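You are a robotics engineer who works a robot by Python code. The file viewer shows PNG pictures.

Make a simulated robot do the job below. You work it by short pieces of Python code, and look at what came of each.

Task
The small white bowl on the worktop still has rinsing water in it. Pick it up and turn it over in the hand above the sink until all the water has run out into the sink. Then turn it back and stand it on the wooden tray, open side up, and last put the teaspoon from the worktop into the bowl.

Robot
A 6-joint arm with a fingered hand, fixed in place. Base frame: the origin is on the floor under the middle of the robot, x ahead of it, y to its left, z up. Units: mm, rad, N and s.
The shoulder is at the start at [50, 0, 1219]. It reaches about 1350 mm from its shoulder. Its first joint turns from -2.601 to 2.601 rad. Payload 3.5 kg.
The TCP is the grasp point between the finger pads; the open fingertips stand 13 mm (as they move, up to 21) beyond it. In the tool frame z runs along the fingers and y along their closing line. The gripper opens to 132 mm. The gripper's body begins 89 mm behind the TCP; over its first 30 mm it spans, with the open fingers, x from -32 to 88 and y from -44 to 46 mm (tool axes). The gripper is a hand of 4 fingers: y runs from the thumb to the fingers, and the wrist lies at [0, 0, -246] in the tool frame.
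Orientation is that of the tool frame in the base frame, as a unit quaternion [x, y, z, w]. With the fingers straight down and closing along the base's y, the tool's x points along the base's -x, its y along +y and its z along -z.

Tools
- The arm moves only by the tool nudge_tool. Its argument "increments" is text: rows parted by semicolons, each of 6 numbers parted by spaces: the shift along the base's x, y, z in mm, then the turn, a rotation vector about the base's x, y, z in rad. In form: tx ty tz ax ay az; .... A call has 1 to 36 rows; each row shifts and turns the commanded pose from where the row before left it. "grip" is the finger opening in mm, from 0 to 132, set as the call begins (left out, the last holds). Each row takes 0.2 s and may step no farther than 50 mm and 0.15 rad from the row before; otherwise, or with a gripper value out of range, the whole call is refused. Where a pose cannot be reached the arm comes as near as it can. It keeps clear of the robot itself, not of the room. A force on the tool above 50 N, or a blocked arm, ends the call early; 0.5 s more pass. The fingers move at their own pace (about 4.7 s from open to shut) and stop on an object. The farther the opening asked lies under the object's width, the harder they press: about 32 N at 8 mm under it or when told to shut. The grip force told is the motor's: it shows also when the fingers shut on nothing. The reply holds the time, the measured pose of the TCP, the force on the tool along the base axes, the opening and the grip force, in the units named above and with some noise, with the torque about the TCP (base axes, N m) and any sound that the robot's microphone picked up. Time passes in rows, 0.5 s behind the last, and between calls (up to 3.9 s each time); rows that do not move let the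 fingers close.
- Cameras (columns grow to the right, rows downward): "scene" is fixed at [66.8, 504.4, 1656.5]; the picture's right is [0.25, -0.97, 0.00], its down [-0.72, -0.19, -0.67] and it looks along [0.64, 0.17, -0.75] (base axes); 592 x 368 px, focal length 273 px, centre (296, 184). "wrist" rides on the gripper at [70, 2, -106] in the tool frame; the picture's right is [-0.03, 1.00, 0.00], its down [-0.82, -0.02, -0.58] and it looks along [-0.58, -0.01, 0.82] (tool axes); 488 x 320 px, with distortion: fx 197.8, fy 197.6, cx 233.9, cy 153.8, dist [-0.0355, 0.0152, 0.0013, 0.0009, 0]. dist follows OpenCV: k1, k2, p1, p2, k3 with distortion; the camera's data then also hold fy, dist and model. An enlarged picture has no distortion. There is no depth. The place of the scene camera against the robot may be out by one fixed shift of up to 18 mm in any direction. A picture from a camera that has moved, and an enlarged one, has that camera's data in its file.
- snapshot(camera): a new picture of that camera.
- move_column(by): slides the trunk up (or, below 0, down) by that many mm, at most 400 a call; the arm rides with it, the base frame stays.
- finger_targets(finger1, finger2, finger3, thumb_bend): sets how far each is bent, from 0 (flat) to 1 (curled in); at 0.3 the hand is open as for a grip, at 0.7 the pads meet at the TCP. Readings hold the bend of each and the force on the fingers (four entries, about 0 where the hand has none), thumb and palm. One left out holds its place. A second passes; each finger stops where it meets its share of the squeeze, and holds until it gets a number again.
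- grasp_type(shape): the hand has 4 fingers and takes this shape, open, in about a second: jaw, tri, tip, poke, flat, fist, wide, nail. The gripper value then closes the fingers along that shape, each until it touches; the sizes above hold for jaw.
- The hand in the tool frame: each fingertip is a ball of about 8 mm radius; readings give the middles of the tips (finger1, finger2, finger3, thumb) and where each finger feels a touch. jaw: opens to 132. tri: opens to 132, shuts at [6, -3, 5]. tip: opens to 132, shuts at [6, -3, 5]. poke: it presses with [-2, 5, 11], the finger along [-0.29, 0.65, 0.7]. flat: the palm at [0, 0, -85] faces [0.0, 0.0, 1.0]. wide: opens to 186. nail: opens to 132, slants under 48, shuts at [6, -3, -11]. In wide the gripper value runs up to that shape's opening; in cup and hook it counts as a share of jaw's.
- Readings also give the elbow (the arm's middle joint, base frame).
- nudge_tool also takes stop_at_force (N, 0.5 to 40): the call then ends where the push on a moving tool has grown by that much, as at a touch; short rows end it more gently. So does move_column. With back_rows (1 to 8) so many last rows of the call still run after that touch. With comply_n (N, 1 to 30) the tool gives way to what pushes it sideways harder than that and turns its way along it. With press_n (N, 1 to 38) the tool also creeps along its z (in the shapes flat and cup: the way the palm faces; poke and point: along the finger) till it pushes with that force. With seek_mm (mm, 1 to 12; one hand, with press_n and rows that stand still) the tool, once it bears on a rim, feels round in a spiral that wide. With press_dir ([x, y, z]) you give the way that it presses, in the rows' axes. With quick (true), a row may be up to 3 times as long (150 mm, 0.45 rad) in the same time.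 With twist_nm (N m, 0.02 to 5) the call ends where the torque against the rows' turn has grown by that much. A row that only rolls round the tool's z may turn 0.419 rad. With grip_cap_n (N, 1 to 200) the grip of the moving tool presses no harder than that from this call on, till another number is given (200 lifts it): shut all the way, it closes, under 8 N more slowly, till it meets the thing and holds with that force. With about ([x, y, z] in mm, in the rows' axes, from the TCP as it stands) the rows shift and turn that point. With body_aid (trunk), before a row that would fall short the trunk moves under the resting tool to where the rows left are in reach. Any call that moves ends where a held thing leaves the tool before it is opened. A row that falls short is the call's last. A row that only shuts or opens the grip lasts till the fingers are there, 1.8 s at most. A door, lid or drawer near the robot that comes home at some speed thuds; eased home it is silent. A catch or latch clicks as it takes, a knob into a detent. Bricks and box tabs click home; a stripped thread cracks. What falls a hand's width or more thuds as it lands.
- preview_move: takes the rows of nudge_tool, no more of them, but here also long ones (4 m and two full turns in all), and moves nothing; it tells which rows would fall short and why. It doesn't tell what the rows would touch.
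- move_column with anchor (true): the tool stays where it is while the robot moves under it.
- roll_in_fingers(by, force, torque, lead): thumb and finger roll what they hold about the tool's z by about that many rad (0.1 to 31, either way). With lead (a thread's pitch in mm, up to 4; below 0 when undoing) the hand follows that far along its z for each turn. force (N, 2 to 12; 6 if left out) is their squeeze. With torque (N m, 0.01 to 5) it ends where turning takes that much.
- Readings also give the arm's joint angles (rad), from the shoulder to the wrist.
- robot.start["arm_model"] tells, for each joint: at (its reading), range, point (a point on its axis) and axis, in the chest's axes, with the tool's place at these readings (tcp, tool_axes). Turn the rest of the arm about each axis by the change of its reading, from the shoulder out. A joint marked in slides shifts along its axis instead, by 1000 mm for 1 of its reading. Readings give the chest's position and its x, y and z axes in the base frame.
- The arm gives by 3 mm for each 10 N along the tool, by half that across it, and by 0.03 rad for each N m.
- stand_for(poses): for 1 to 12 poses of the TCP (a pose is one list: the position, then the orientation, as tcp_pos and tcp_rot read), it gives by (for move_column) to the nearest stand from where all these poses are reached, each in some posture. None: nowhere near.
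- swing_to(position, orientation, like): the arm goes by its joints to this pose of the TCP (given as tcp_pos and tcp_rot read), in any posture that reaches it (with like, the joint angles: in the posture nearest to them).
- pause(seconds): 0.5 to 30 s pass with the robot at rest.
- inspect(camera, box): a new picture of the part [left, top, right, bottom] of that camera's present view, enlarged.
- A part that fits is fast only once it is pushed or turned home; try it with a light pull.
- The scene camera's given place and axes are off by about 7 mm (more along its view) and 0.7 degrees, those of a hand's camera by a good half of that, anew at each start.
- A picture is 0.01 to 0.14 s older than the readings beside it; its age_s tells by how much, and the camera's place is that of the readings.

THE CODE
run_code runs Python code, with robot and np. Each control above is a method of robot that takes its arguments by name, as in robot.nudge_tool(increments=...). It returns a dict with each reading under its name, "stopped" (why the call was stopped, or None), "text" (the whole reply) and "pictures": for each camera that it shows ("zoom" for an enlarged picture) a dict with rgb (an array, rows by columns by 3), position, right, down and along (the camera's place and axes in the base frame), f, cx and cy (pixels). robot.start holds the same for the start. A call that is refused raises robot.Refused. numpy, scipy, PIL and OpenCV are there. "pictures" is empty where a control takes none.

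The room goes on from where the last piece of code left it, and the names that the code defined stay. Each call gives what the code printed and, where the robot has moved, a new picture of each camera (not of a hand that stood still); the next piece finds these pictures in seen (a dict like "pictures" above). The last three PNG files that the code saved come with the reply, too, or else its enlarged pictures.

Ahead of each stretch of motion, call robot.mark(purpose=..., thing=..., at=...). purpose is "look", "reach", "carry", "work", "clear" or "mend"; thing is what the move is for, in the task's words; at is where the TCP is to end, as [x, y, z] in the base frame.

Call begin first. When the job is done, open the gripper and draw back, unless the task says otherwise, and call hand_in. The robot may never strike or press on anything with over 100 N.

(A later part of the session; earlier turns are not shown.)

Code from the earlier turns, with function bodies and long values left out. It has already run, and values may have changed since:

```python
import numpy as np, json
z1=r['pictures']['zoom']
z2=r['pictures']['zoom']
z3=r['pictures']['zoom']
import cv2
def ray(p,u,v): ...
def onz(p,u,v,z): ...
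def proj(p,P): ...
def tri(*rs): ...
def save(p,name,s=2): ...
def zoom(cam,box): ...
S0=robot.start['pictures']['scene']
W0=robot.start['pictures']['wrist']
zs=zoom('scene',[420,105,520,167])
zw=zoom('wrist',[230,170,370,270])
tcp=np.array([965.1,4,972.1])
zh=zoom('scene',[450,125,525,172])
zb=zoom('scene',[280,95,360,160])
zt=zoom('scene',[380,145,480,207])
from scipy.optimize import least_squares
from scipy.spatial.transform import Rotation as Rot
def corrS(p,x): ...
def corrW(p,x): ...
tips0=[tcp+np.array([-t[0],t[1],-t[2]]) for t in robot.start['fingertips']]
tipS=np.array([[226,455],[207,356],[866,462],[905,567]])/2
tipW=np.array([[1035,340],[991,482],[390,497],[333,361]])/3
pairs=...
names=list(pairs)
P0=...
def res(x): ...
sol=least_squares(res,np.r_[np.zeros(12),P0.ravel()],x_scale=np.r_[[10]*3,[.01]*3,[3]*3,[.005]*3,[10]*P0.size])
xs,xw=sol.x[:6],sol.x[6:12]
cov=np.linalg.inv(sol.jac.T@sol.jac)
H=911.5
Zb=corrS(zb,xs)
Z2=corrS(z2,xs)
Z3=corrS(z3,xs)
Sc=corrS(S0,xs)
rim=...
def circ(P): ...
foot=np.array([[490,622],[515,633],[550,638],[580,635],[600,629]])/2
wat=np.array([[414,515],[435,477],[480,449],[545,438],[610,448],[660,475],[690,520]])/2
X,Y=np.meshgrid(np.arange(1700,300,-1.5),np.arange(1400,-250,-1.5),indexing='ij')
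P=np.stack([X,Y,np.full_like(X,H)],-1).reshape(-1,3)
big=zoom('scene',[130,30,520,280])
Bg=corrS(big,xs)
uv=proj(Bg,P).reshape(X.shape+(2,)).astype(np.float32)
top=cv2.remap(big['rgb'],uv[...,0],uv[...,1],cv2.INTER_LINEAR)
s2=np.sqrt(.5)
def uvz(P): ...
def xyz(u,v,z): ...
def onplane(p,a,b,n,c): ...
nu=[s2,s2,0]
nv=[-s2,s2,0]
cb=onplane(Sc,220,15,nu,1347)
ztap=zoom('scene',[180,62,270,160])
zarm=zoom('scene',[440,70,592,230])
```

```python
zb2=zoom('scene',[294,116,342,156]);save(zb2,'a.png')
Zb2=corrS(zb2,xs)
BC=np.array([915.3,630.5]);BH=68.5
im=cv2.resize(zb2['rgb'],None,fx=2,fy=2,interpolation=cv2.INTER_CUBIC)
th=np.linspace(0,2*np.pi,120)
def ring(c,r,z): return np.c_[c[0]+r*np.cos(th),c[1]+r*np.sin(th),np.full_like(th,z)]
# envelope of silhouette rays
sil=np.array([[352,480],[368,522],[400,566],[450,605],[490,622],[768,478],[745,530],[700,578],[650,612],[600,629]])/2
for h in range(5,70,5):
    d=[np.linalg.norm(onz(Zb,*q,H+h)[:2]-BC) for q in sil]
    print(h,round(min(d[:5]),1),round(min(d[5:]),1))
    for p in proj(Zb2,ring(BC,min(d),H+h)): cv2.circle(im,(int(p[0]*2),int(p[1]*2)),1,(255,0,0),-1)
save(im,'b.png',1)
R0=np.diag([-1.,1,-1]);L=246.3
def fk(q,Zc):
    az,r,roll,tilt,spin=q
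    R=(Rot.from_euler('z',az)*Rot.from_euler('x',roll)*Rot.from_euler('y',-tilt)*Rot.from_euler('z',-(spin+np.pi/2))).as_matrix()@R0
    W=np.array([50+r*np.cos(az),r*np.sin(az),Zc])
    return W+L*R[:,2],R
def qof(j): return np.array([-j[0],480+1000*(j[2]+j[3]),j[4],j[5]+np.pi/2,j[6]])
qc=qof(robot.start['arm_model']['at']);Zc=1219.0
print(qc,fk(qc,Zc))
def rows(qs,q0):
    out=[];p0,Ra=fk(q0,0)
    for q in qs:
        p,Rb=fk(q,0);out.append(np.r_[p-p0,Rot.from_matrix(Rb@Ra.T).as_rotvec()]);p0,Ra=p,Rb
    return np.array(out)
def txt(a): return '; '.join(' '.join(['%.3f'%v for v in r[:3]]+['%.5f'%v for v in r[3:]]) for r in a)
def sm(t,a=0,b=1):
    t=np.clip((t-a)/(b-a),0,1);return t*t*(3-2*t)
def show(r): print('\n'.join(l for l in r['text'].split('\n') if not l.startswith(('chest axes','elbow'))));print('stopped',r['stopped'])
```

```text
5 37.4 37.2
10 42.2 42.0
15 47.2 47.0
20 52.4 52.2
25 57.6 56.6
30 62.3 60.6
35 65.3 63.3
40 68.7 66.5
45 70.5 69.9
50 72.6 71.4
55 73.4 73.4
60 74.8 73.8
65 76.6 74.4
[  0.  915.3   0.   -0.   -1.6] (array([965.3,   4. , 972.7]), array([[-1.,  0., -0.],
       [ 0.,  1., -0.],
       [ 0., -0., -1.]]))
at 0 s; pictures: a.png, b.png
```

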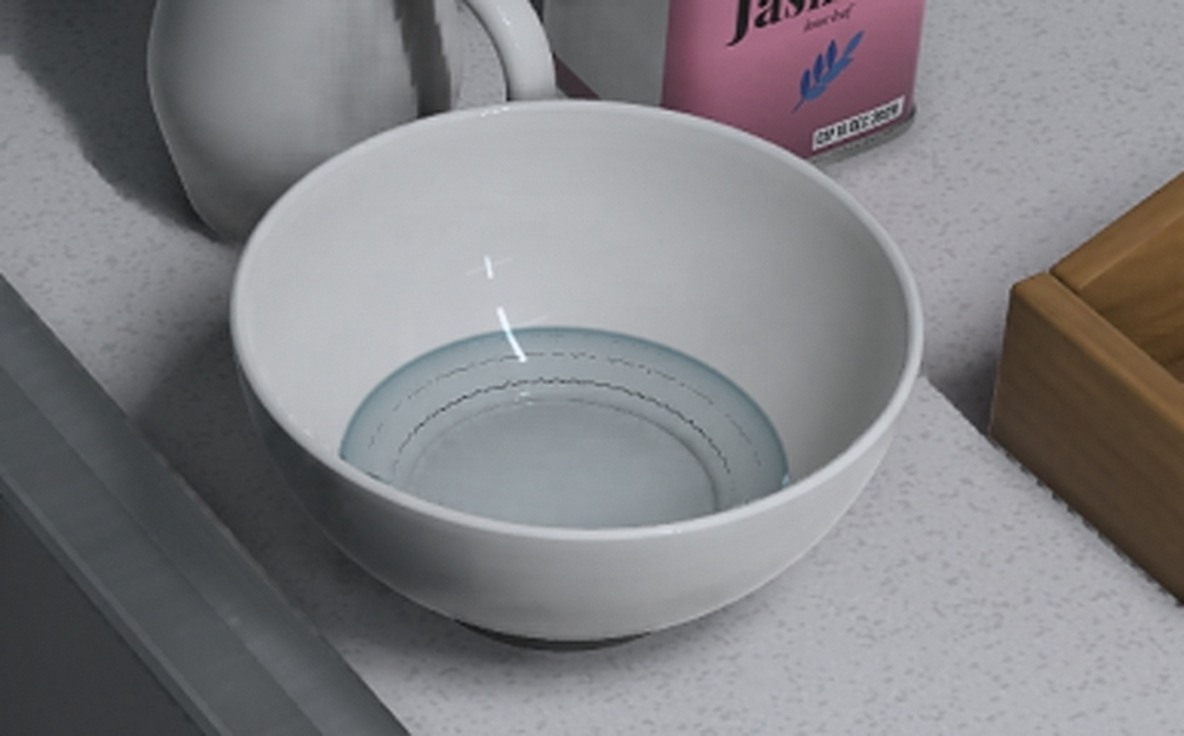

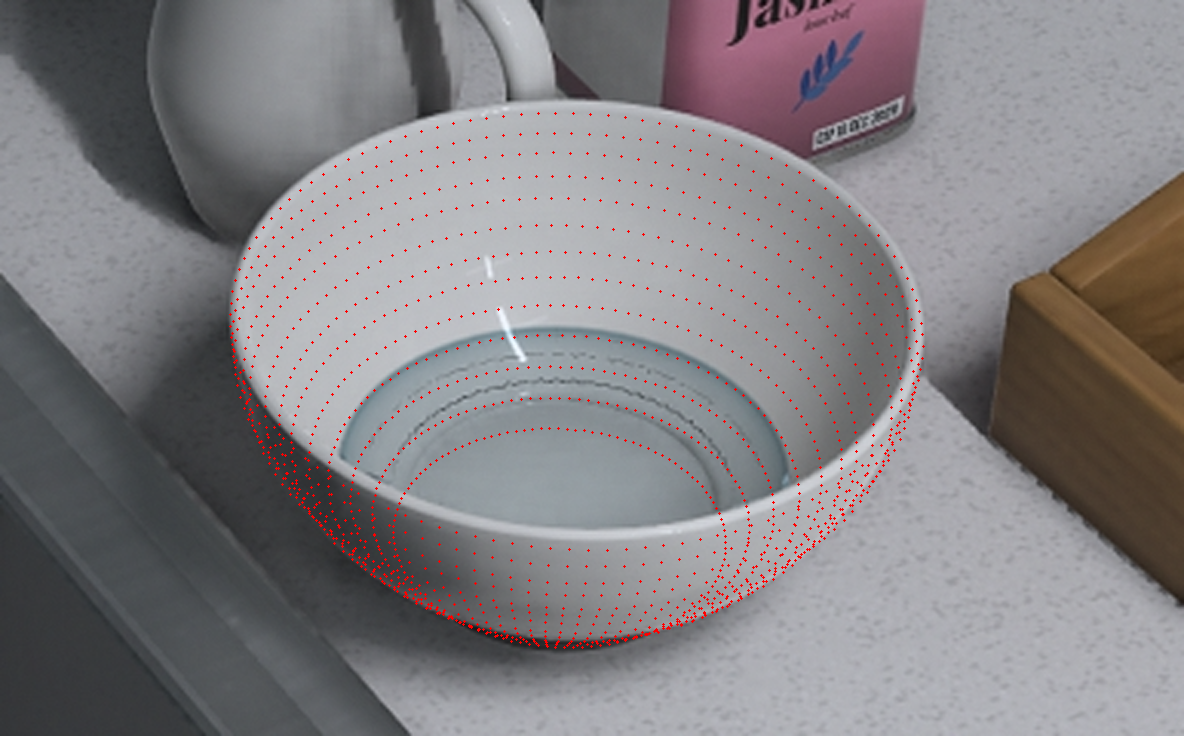

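```python
azB=np.arctan2(BC[1],BC[0]-50);rB=np.hypot(BC[1],BC[0]-50);print(azB,rB)
t1=np.radians(42)
q1=np.array([azB,992-L*np.sin(t1),0,t1,0])
N=20;qs=[]
for i in range(1,N+1):
    t=i/N
    tilt=t1*sm(t,0,.5); rt=915.3+(992-915.3)*sm(t,0,.8)
    qs.append(np.array([qc[0]+(azB-qc[0])*sm(t,.08,1)*1.0,rt-L*np.sin(tilt),0,tilt,qc[4]*(1-sm(t,0,.95))]))
A=rows(qs,qc)
print(np.linalg.norm(A[:,:3],axis=1),np.linalg.norm(A[:,3:],axis=1)*100)
for i,q in enumerate(qs):
    p,R=fk(q,Zc);w=max(56,132-28*(i+1)*.2)/2+8
    T=np.array([p+R@np.array([a,b*w,9]) for a in(-18,18) for b in(-1,1)])
    print(p,T[T[:,2].argmin()])
print(robot.preview_move(increments=txt(A))['text'])
```

```text
0.6296958693430115 1070.6420223398668
[ 0.9  2.6  9.8 18.8 27.1 34.3 40.1 44.3 47.1 48.7 49.8 49.8 48.6 46.1
 42.3 37.3 31.1 23.7 15.1  5.3] [ 2.4  6.6  9.5 11.4 12.6 13.  12.7 11.9 10.6  9.4  9.1  8.7  8.2  7.4
  6.4  5.3  3.9  2.4  1.   0.5]
[966.2   4.  972.8] [947.4 -67.  963.4]
[968.6   4.8 973.4] [948.1 -62.7 962.8]
[972.3  13.5 975.8] [949.9 -50.1 962.9]
[976.8  31.1 980.9] [952.8 -28.2 964.7]
[981.4  56.4 989.1] [956.6   1.9 968.7]
[ 985.4   88.7 1000. ] [960.5  39.5 974.7]
[ 988.   126.8 1012.3] [963.8  83.4 982.3]
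[ 988.5  169.5 1023.9] [965.2 132.5 989.9]
[ 986.3  215.7 1032.6] [963.7 185.3 995.8]
[ 981.  264. 1036.] [958.2 240.  998.2]
[ 972.5  313.1 1036. ] [949.  295.1 998.6]
[ 960.9  361.6 1036. ] [937.  349.1 999.7]
[ 946.5  407.9 1036. ] [ 922.5  400.5 1001.5]
[ 929.9  450.9 1036. ] [ 905.6  447.2 1002.9]
[ 912.   489.3 1036. ] [ 886.7  487.9 1003.4]
[ 893.7  521.8 1036. ] [ 867.6  522.2 1004.1]
[ 876.9  548.  1036. ] [ 850.1  549.7 1004.6]
[ 863.6  567.6 1036. ] [ 836.4  570.  1005. ]
[ 854.8  579.9 1036. ] [ 848.6  553.2 1005.2]
[ 851.7  584.2 1036. ] [ 845.6  557.4 1005.2]
every row is in reach
fingertips at the last pose, as now bent (base frame): [[888.0, 633.0, 1082.0], [910.0, 604.0, 1082.0], [821.0, 539.0, 983.0], [799.0, 568.0, 983.0]]
at 0 s; pictures: scene, wrist
```

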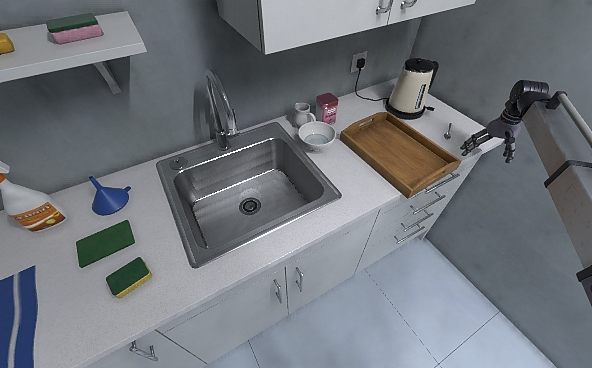

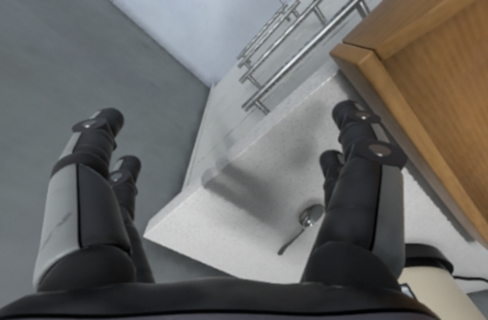

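```python
N=22;qs=[]
for i in range(1,N+1):
    t=i/N
    tilt=t1*sm(t,0,.45); rt=915.3+(992-915.3)*sm(t,0,.8)
    qs.append(np.array([qc[0]+(azB-qc[0])*sm(t,.08,1)*1.0,rt-L*np.sin(tilt),0,tilt,qc[4]*(1-sm(t,0,.95))]))
A=rows(qs,qc);print(np.linalg.norm(A[:,:3],axis=1).max(),np.linalg.norm(A[:,3:],axis=1).max())
robot.mark(purpose='reach',thing='small white bowl',at=[float(v) for v in fk(qs[-1],Zc)[0]])
r=robot.nudge_tool(increments=txt(A),grip=56);qc=qs[-1];show(r);r1=r
print(fk(qc,Zc)[0],Rot.from_matrix(fk(qc,Zc)[1]).as_quat().tolist())
W1=robot.snapshot(camera='wrist')['pictures']['wrist'];save(W1,'a.png',3)
z4=zoom('scene',[285,95,385,175]);save(z4,'b.png')
```

```text
45.35596776491365 0.1260278748905991
time_s: 5.0
tcp_pos: [851.2, 583.9, 1035.0]
tcp_rot: [0.425, 0.831, 0.32, 0.162]
contact_force: [-0.1, -0.5, -0.1]
wrist_torque: [0.02, -0.01, 0.0]
width: 55.7
finger_force: 0.1
shape: jaw
bend: [0.53, 0.53, 0.53, 0.53]
finger forces: [0.1, 0.0, 0.0, 0.0, 0.1, 0.0]
fingertips: [[18.1, 36.1, 5.0], [-18.0, 35.7, 5.3], [-18.1, -35.5, 6.0], [18.1, -34.4, 5.4]]
joint angles: [-0.63, 0.0, 0.162, 0.185, -0.002, -0.838, 0.007]
joints allow a turn about the tool's z of: [2.967, -2.967]
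trunk travel left (down, up): [-884.0, 86.0]
chest position: [-0.2, 0.6, 1219.3]
stopped None
[ 851.7  584.2 1036. ] [0.4232636906999524, 0.8321179368777915, 0.3194201488752544, 0.16247570819606594]
at 5 s; pictures: scene, wrist, a.png, b.png
```

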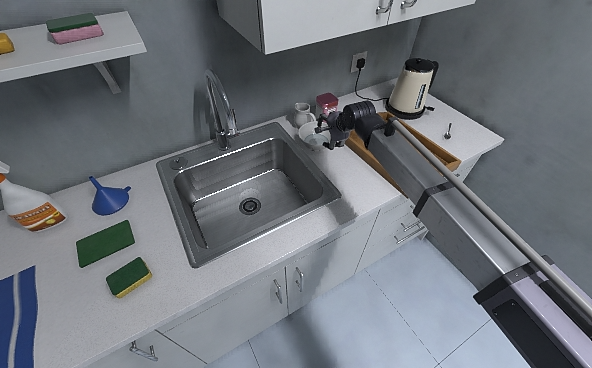

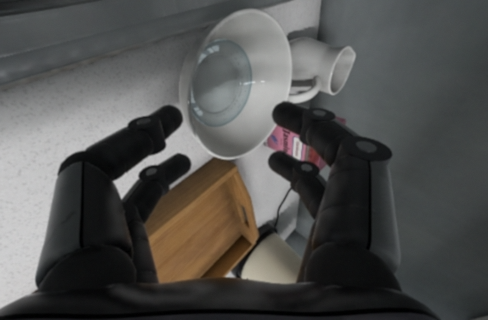

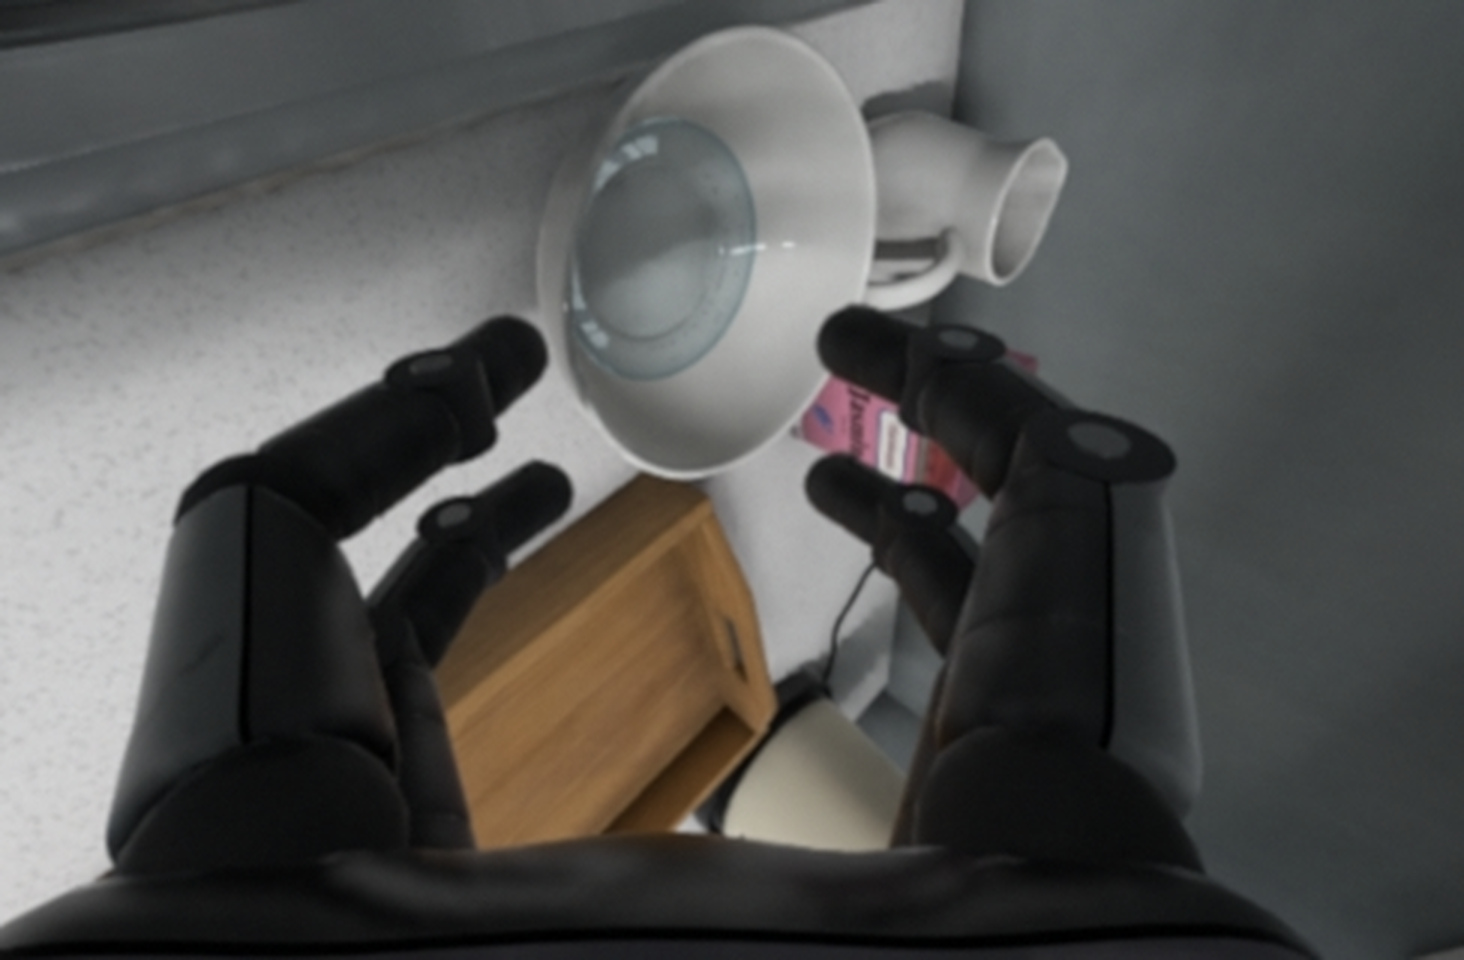

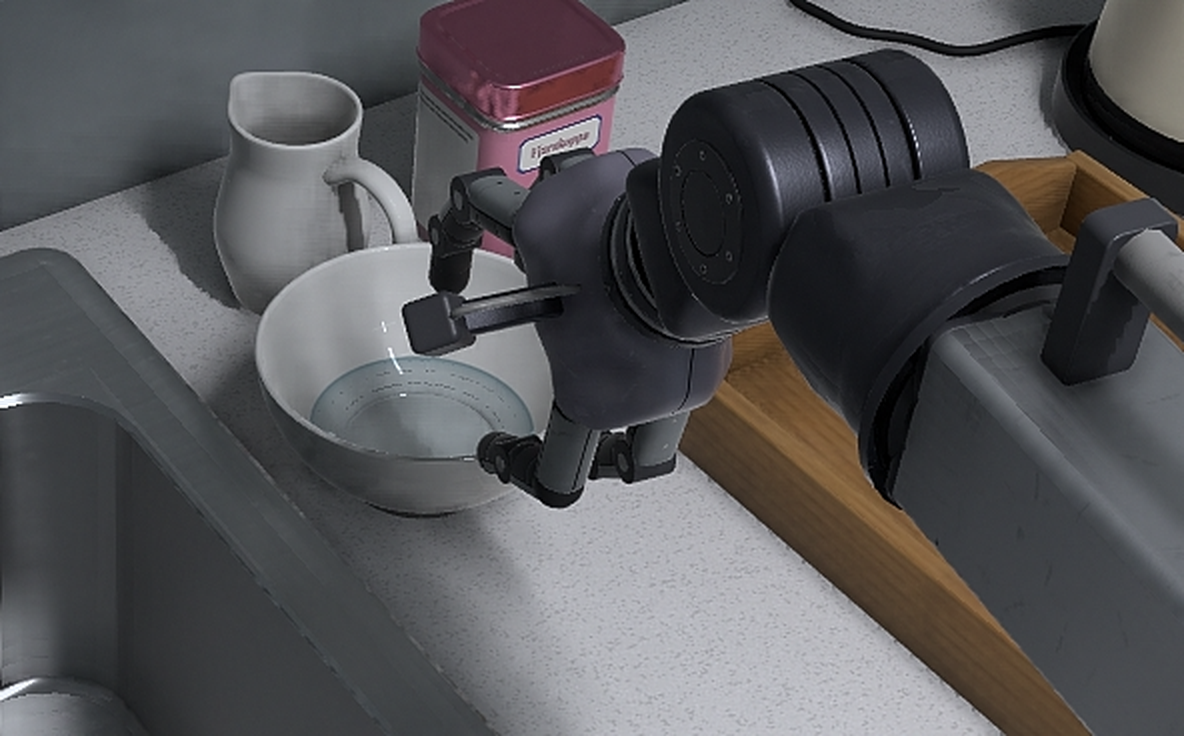

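```python
def pose(r): return np.array(r['tcp_pos']),Rot.from_quat(r['tcp_rot']).as_matrix()
p1,R1=pose(r1);tips1=np.array([p1+R1@t for t in r1['fingertips']])
tipW1=np.array([[856,342],[836,484],[541,492],[510,353]])/3
print(proj(corrW(W1,xw),tips1)*3)
rimW=np.array([[750,26],[800,40],[845,90],[870,160],[877,230],[865,300],[825,385],[770,443],[700,478],[650,472],[600,425],[558,355],[538,280],[545,210],[585,135],[640,78],[700,37]])/3
watW=np.array([[670,117],[720,140],[750,190],[754,250],[735,320],[690,368],[640,380],[600,365]])/3
Wc=corrW(W1,xw)
for h in (60,65,70,75): print(h,circ(np.array([onz(Wc,*q,H+h) for q in rimW])))
for h in (20,25,30): print(h,circ(np.array([onz(Wc,*q,H+h) for q in watW])))
zw1=zoom('wrist',[150,0,330,170]);
im=cv2.resize(zw1['rgb'],None,fx=3,fy=3,interpolation=cv2.INTER_CUBIC);save(im,'a.png',1)
for p in proj(corrW(zw1,xw),ring(BC,75,H+BH)): cv2.circle(im,(int(p[0]*3),int(p[1]*3)),2,(255,0,0),-1)
for p in proj(corrW(zw1,xw),ring(BC,49.8,H+25)): cv2.circle(im,(int(p[0]*3),int(p[1]*3)),2,(0,255,0),-1)
save(im,'b.png',1)
for q in [(1098,440),(958,341),(430,366)]:
    P=onplane(Wc,q[0]/3,q[1]/3,R1[:,0],R1[:,0]@p1+28);print('knuckle',R1.T@(P-p1))
```

```text
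[[852.8 352.3]
 [832.9 488.1]
 [542.8 491.9]
 [516.9 359. ]]
60 (array([920. , 632.3]), np.float64(79.12342498750897), np.float64(2.6627838379542))
65 (array([914.4, 631.3]), np.float64(76.45988581391259), np.float64(2.573146299332062))
70 (array([908.8, 630.3]), np.float64(73.79634664029557), np.float64(2.483508760709932))
75 (array([903.2, 629.2]), np.float64(71.13280746668339), np.float64(2.3938712220878178))
20 (array([916.6, 631.7]), np.float64(50.39995000007004), np.float64(0.6459692752555029))
25 (array([912.3, 630.9]), np.float64(49.06329842614206), np.float64(0.6288375945995295))
30 (array([908. , 630.1]), np.float64(47.726646852221286), np.float64(0.6117059139435197))
knuckle [ 28.   57.1 -44. ]
knuckle [ 28.   49.8 -12.2]
knuckle [ 28.  -41.4 -17.5]
at 5 s; pictures: a.png, b.png
```

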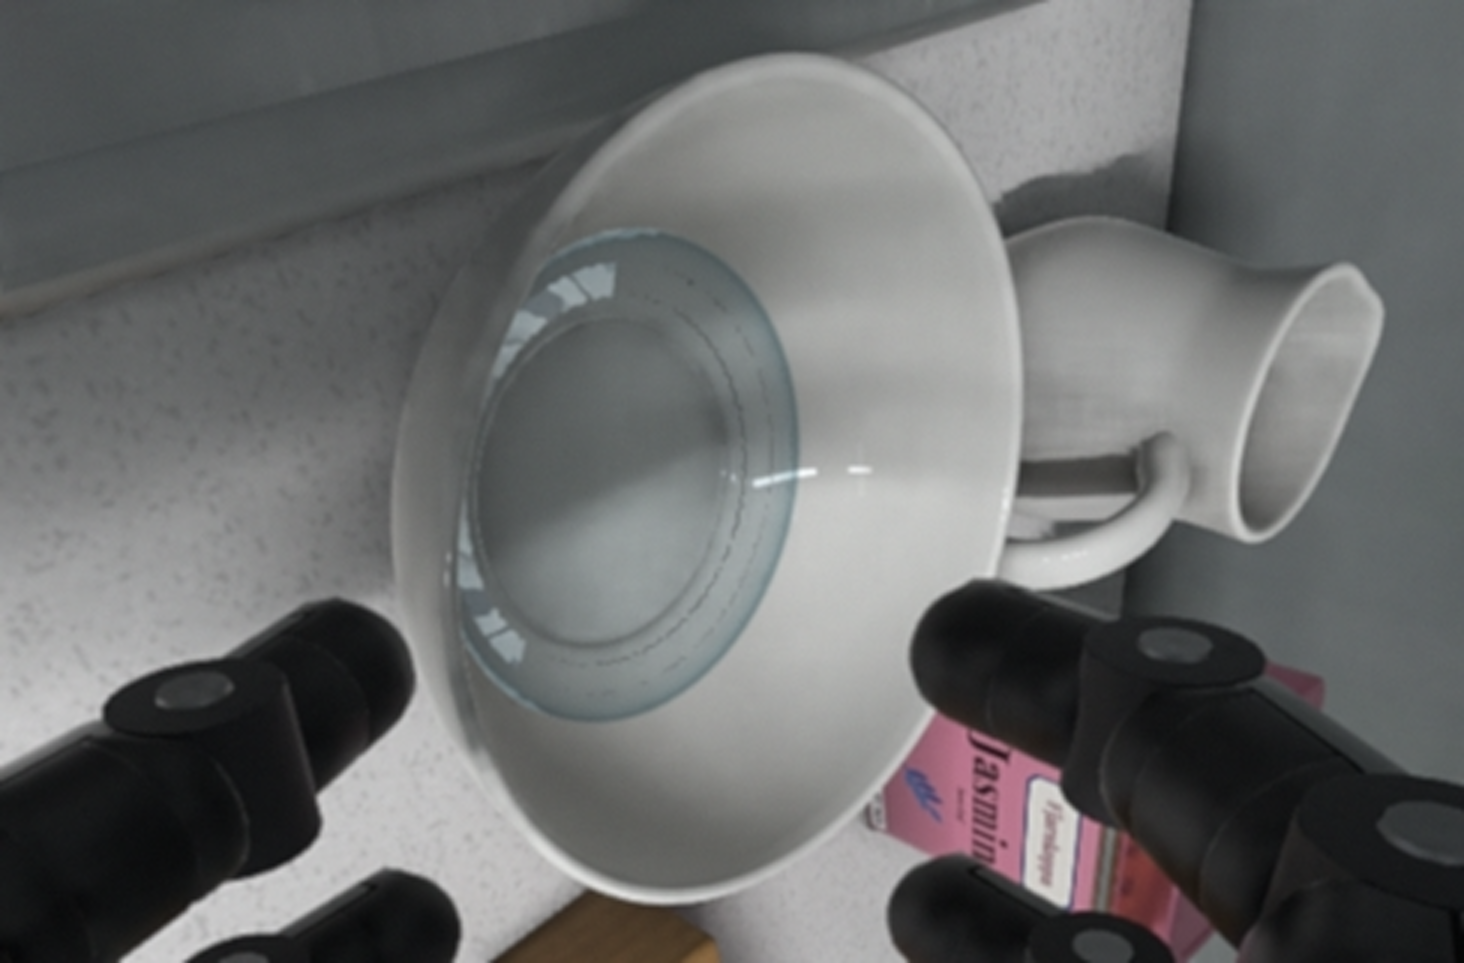

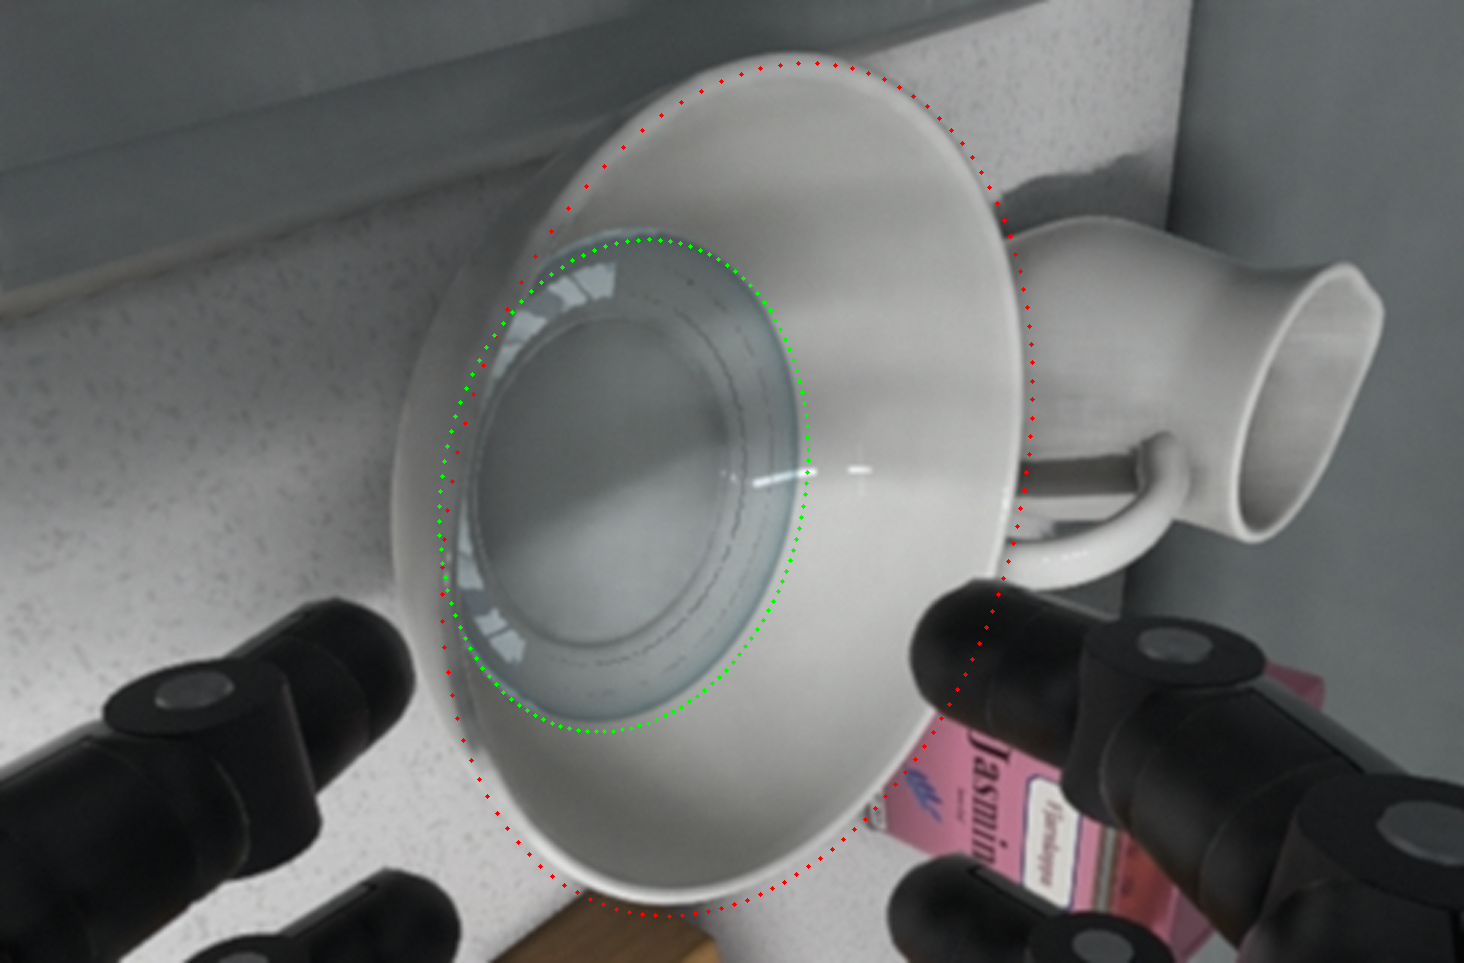

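```python
BC=np.array([913.5,631.3]);azB=np.arctan2(BC[1],BC[0]-50);rB=np.hypot(BC[1],BC[0]-50)
tg=np.radians(36)
q2=np.array([azB,rB-67-L*np.sin(tg),0,tg,-0.005])
def lin(qa,qb,n): return [qa+(qb-qa)*sm(i/n) for i in range(1,n+1)]
def go(qs,**kw):
    global qc
    A=rows(qs,qc);r=robot.nudge_tool(increments=txt(A),**kw)
    qc=qs[-1].copy() if not r['stopped'] else qof(r['joint angles'])
    return r
def col(by,**kw):
    global Zc
    r=robot.move_column(by=float(by),**kw)
    Zc=Zc+by if not r['stopped'] else r['chest position'][2]
    return r
def mark(p,t,P): robot.mark(purpose=p,thing=t,at=[round(float(v),1) for v in P])
mark('reach','small white bowl',fk(q2,Zc-58)[0])
r=go(lin(qc,q2,3));print(r['tcp_pos'],r['stopped'])
r=col(-58,stop_at_force=4);show(r)
z4=zoom('scene',[285,100,365,165]);save(z4,'b.png')
save(robot.snapshot(camera='wrist')['pictures']['wrist'],'a.png',3)
```

```text
[858.6, 591.5, 1019.5] None
time_s: 10.3
tcp_pos: [859.0, 591.4, 961.5]
tcp_rot: [0.429, 0.849, 0.273, 0.142]
contact_force: [-0.4, 0.2, 0.9]
wrist_torque: [-0.01, 0.02, 0.0]
width: 55.7
finger_force: 0.0
shape: jaw
bend: [0.53, 0.53, 0.53, 0.53]
finger forces: [0.0, 0.0, 0.1, 0.0, 0.0, 0.0]
fingertips: [[18.1, 36.1, 5.0], [-18.0, 35.7, 5.3], [-18.1, -35.5, 6.0], [18.1, -34.4, 5.4]]
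joint angles: [-0.632, 0.0, 0.178, 0.199, -0.003, -0.942, -0.002]
trunk travel left (down, up): [-826.0, 144.0]
chest position: [-0.5, -0.5, 1161.7]
stopped None
at 10 s; pictures: scene, wrist, b.png, a.png
```

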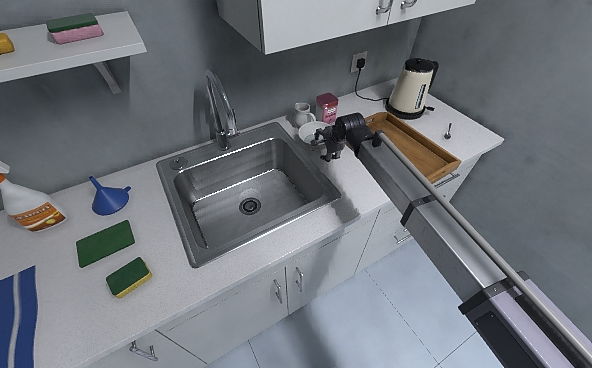

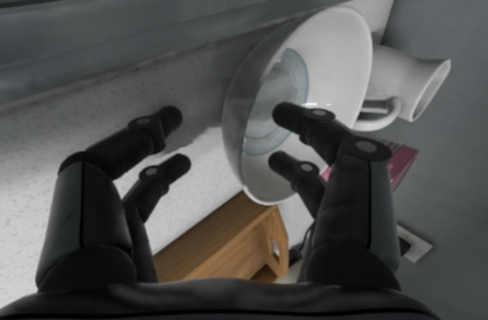

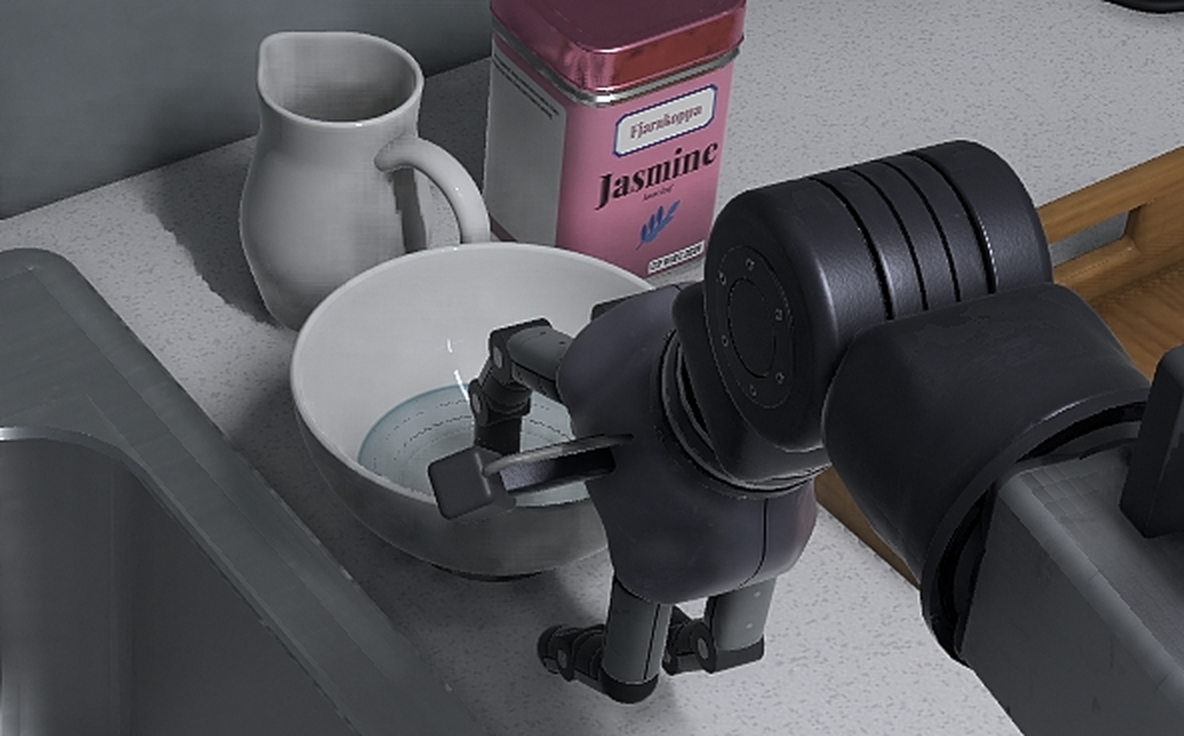

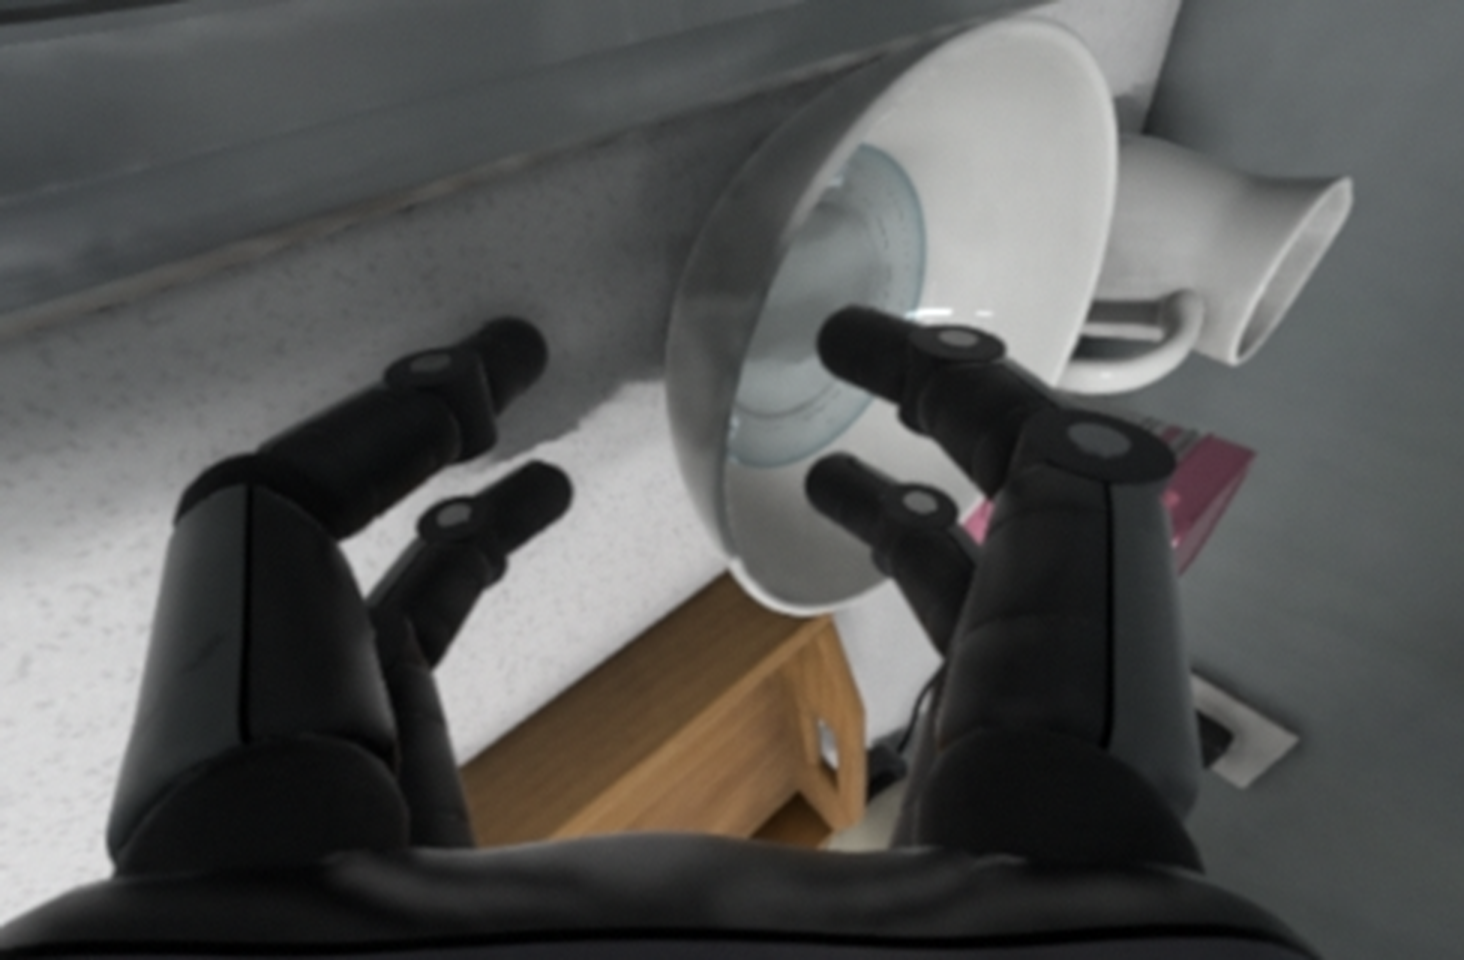

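```python
W2=seen['wrist'];r2=r
r=robot.nudge_tool(increments='; '.join(['0 0 0 0 0 0']*4),grip=0);show(r);r3=r
z4=zoom('scene',[285,100,365,165]);save(z4,'b.png')
W3=robot.snapshot(camera='wrist')['pictures']['wrist'];save(W3,'a.png',3)
```

```text
time_s: 13.7
tcp_pos: [860.2, 590.8, 960.3]
tcp_rot: [0.43, 0.849, 0.272, 0.141]
contact_force: [-0.1, -0.2, -0.1]
mean force: [0.18, 0.06, 0.09]
wrist_torque: [-0.11, 0.06, -0.06]
width: 7.8
finger_force: 32.6
shape: jaw
bend: [0.71, 0.71, 0.72, 0.68]
finger forces: [28.9, 28.3, 31.8, 0.0, 32.0, 0.0]
fingertips: [[17.7, 6.7, 3.5], [-18.4, 7.4, 3.1], [-17.9, -6.3, 2.3], [19.5, -5.7, 1.7]]
touch: [[19.0, 3.3, 2.2], [-18.0, 2.3, 1.7], [-16.8, -2.8, 4.6], [18.3, -2.7, 0.0]]
joint angles: [-0.632, 0.0, 0.178, 0.201, -0.005, -0.946, 0.0]
joints allow a turn about the tool's z of: [2.967, -2.967]
trunk travel left (down, up): [-826.0, 144.0]
chest position: [-0.4, -0.5, 1161.8]
stopped None
at 14 s; pictures: scene, wrist, b.png, a.png
```

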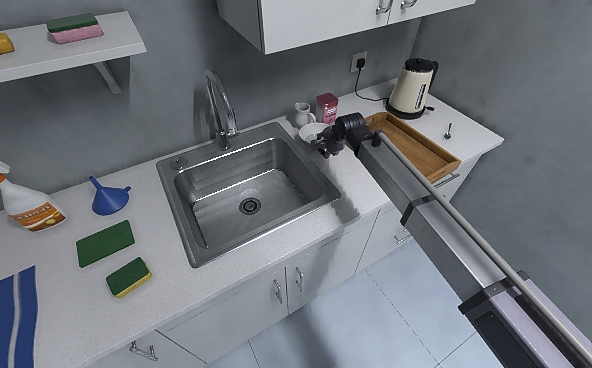

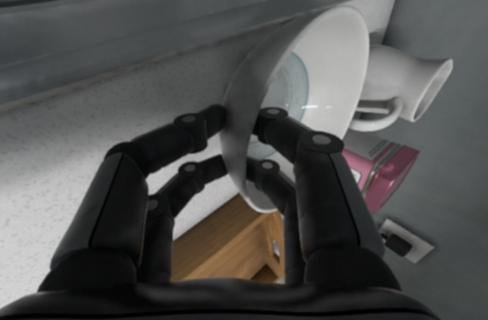

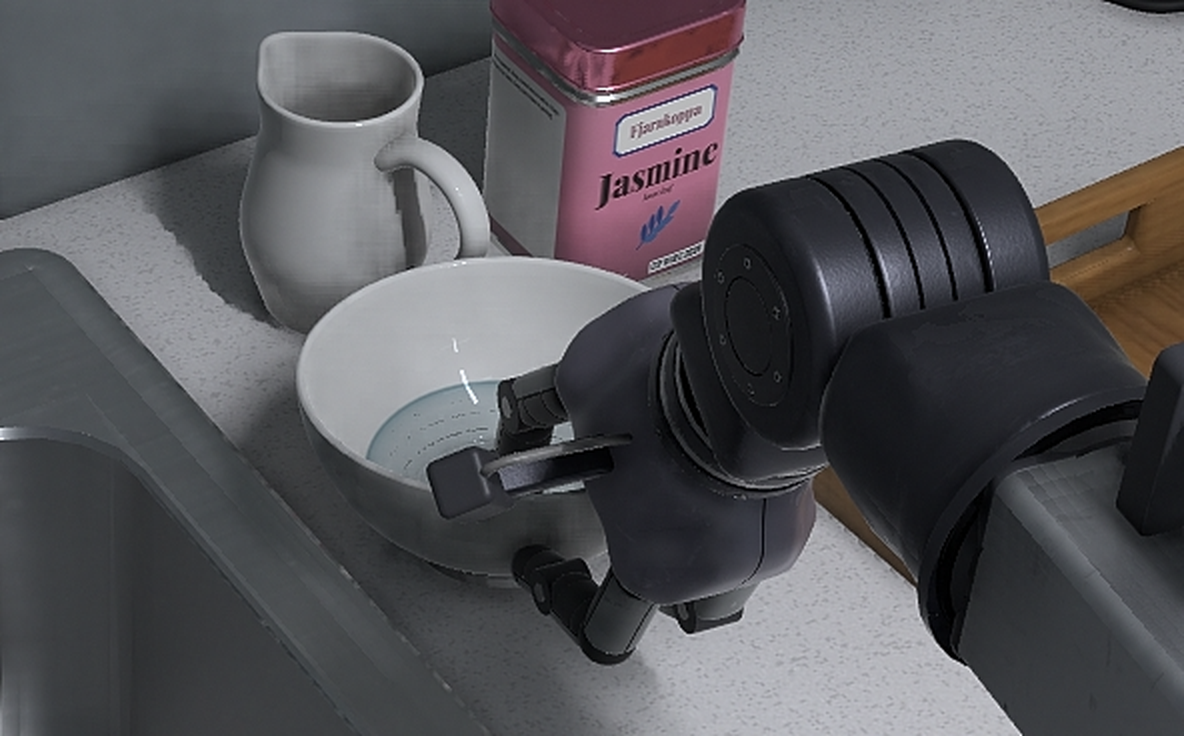

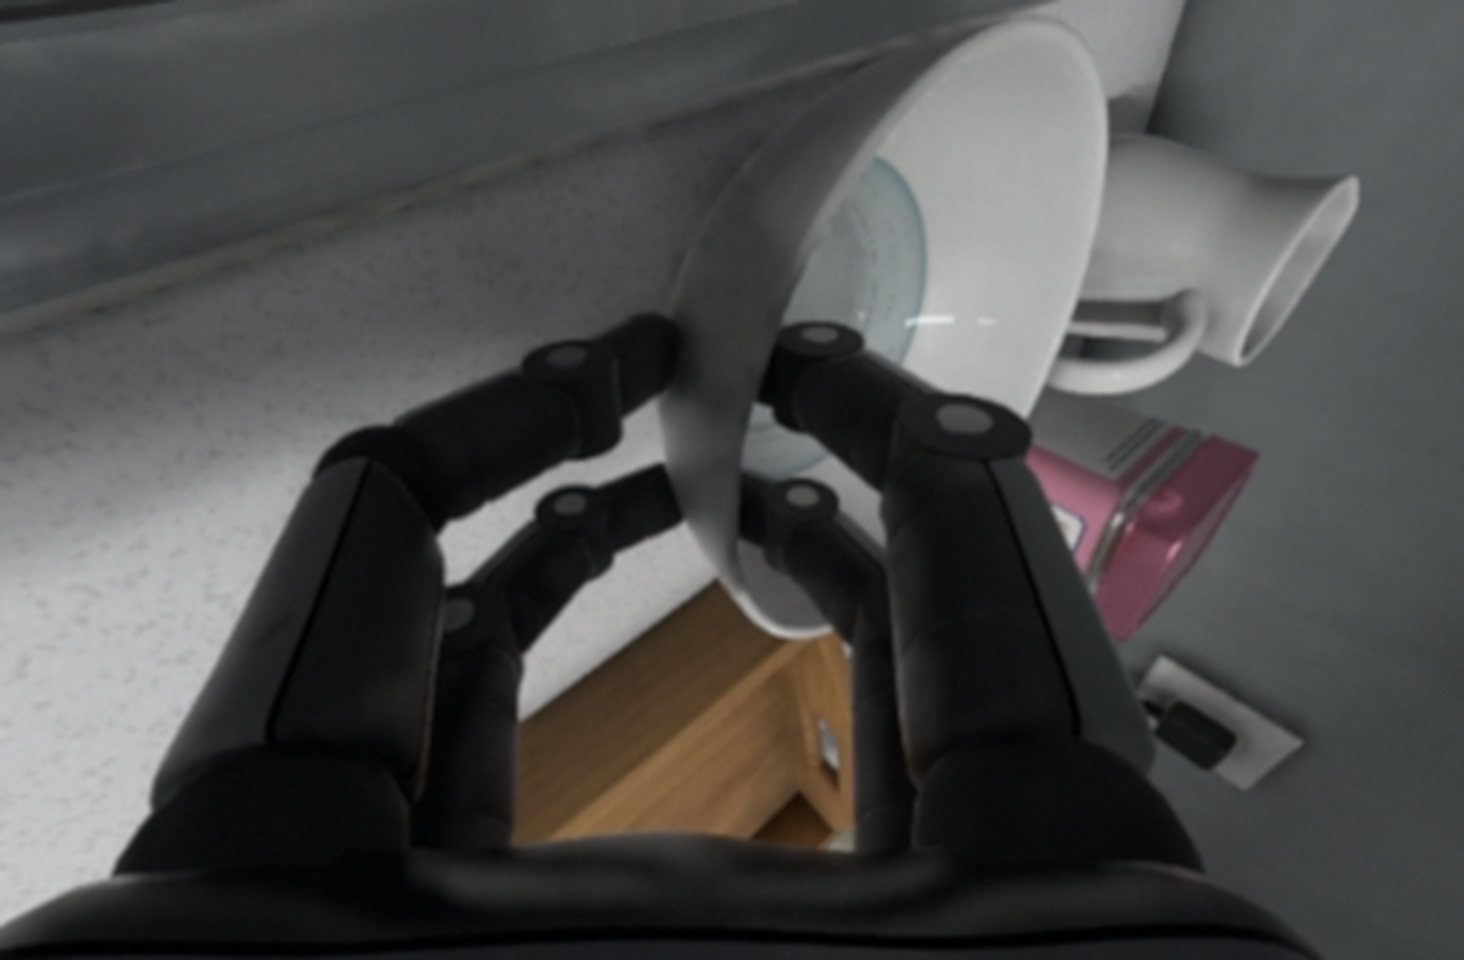

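```python
mark('carry','small white bowl',fk(qc,Zc+50)[0])
r=col(50);show(r);r4=r
z4=zoom('scene',[285,90,365,160]);save(z4,'b.png')
W4=robot.snapshot(camera='wrist')['pictures']['wrist'];save(W4,'a.png',3)
```

```text
time_s: 15.0
tcp_pos: [858.9, 591.6, 1011.6]
tcp_rot: [0.43, 0.849, 0.275, 0.139]
contact_force: [-0.4, 0.3, -3.0]
wrist_torque: [-0.14, 0.21, 0.0]
width: 7.7
finger_force: 32.2
shape: jaw
bend: [0.71, 0.71, 0.71, 0.68]
finger forces: [28.9, 29.1, 33.1, 0.1, 30.8, 0.0]
fingertips: [[17.7, 6.7, 3.5], [-18.4, 7.4, 3.1], [-18.2, -7.0, 2.0], [19.5, -5.7, 1.7]]
touch: [[18.9, 4.3, 2.3], [-18.6, 4.4, 1.7], [-15.6, -3.5, 6.9], [18.2, -3.3, 0.4]]
joint angles: [-0.63, 0.0, 0.178, 0.199, 0.003, -0.944, -0.003]
trunk travel left (down, up): [-876.0, 94.0]
chest position: [0.3, 1.1, 1210.7]
stopped None
at 15 s; pictures: scene, wrist, b.png, a.png
```

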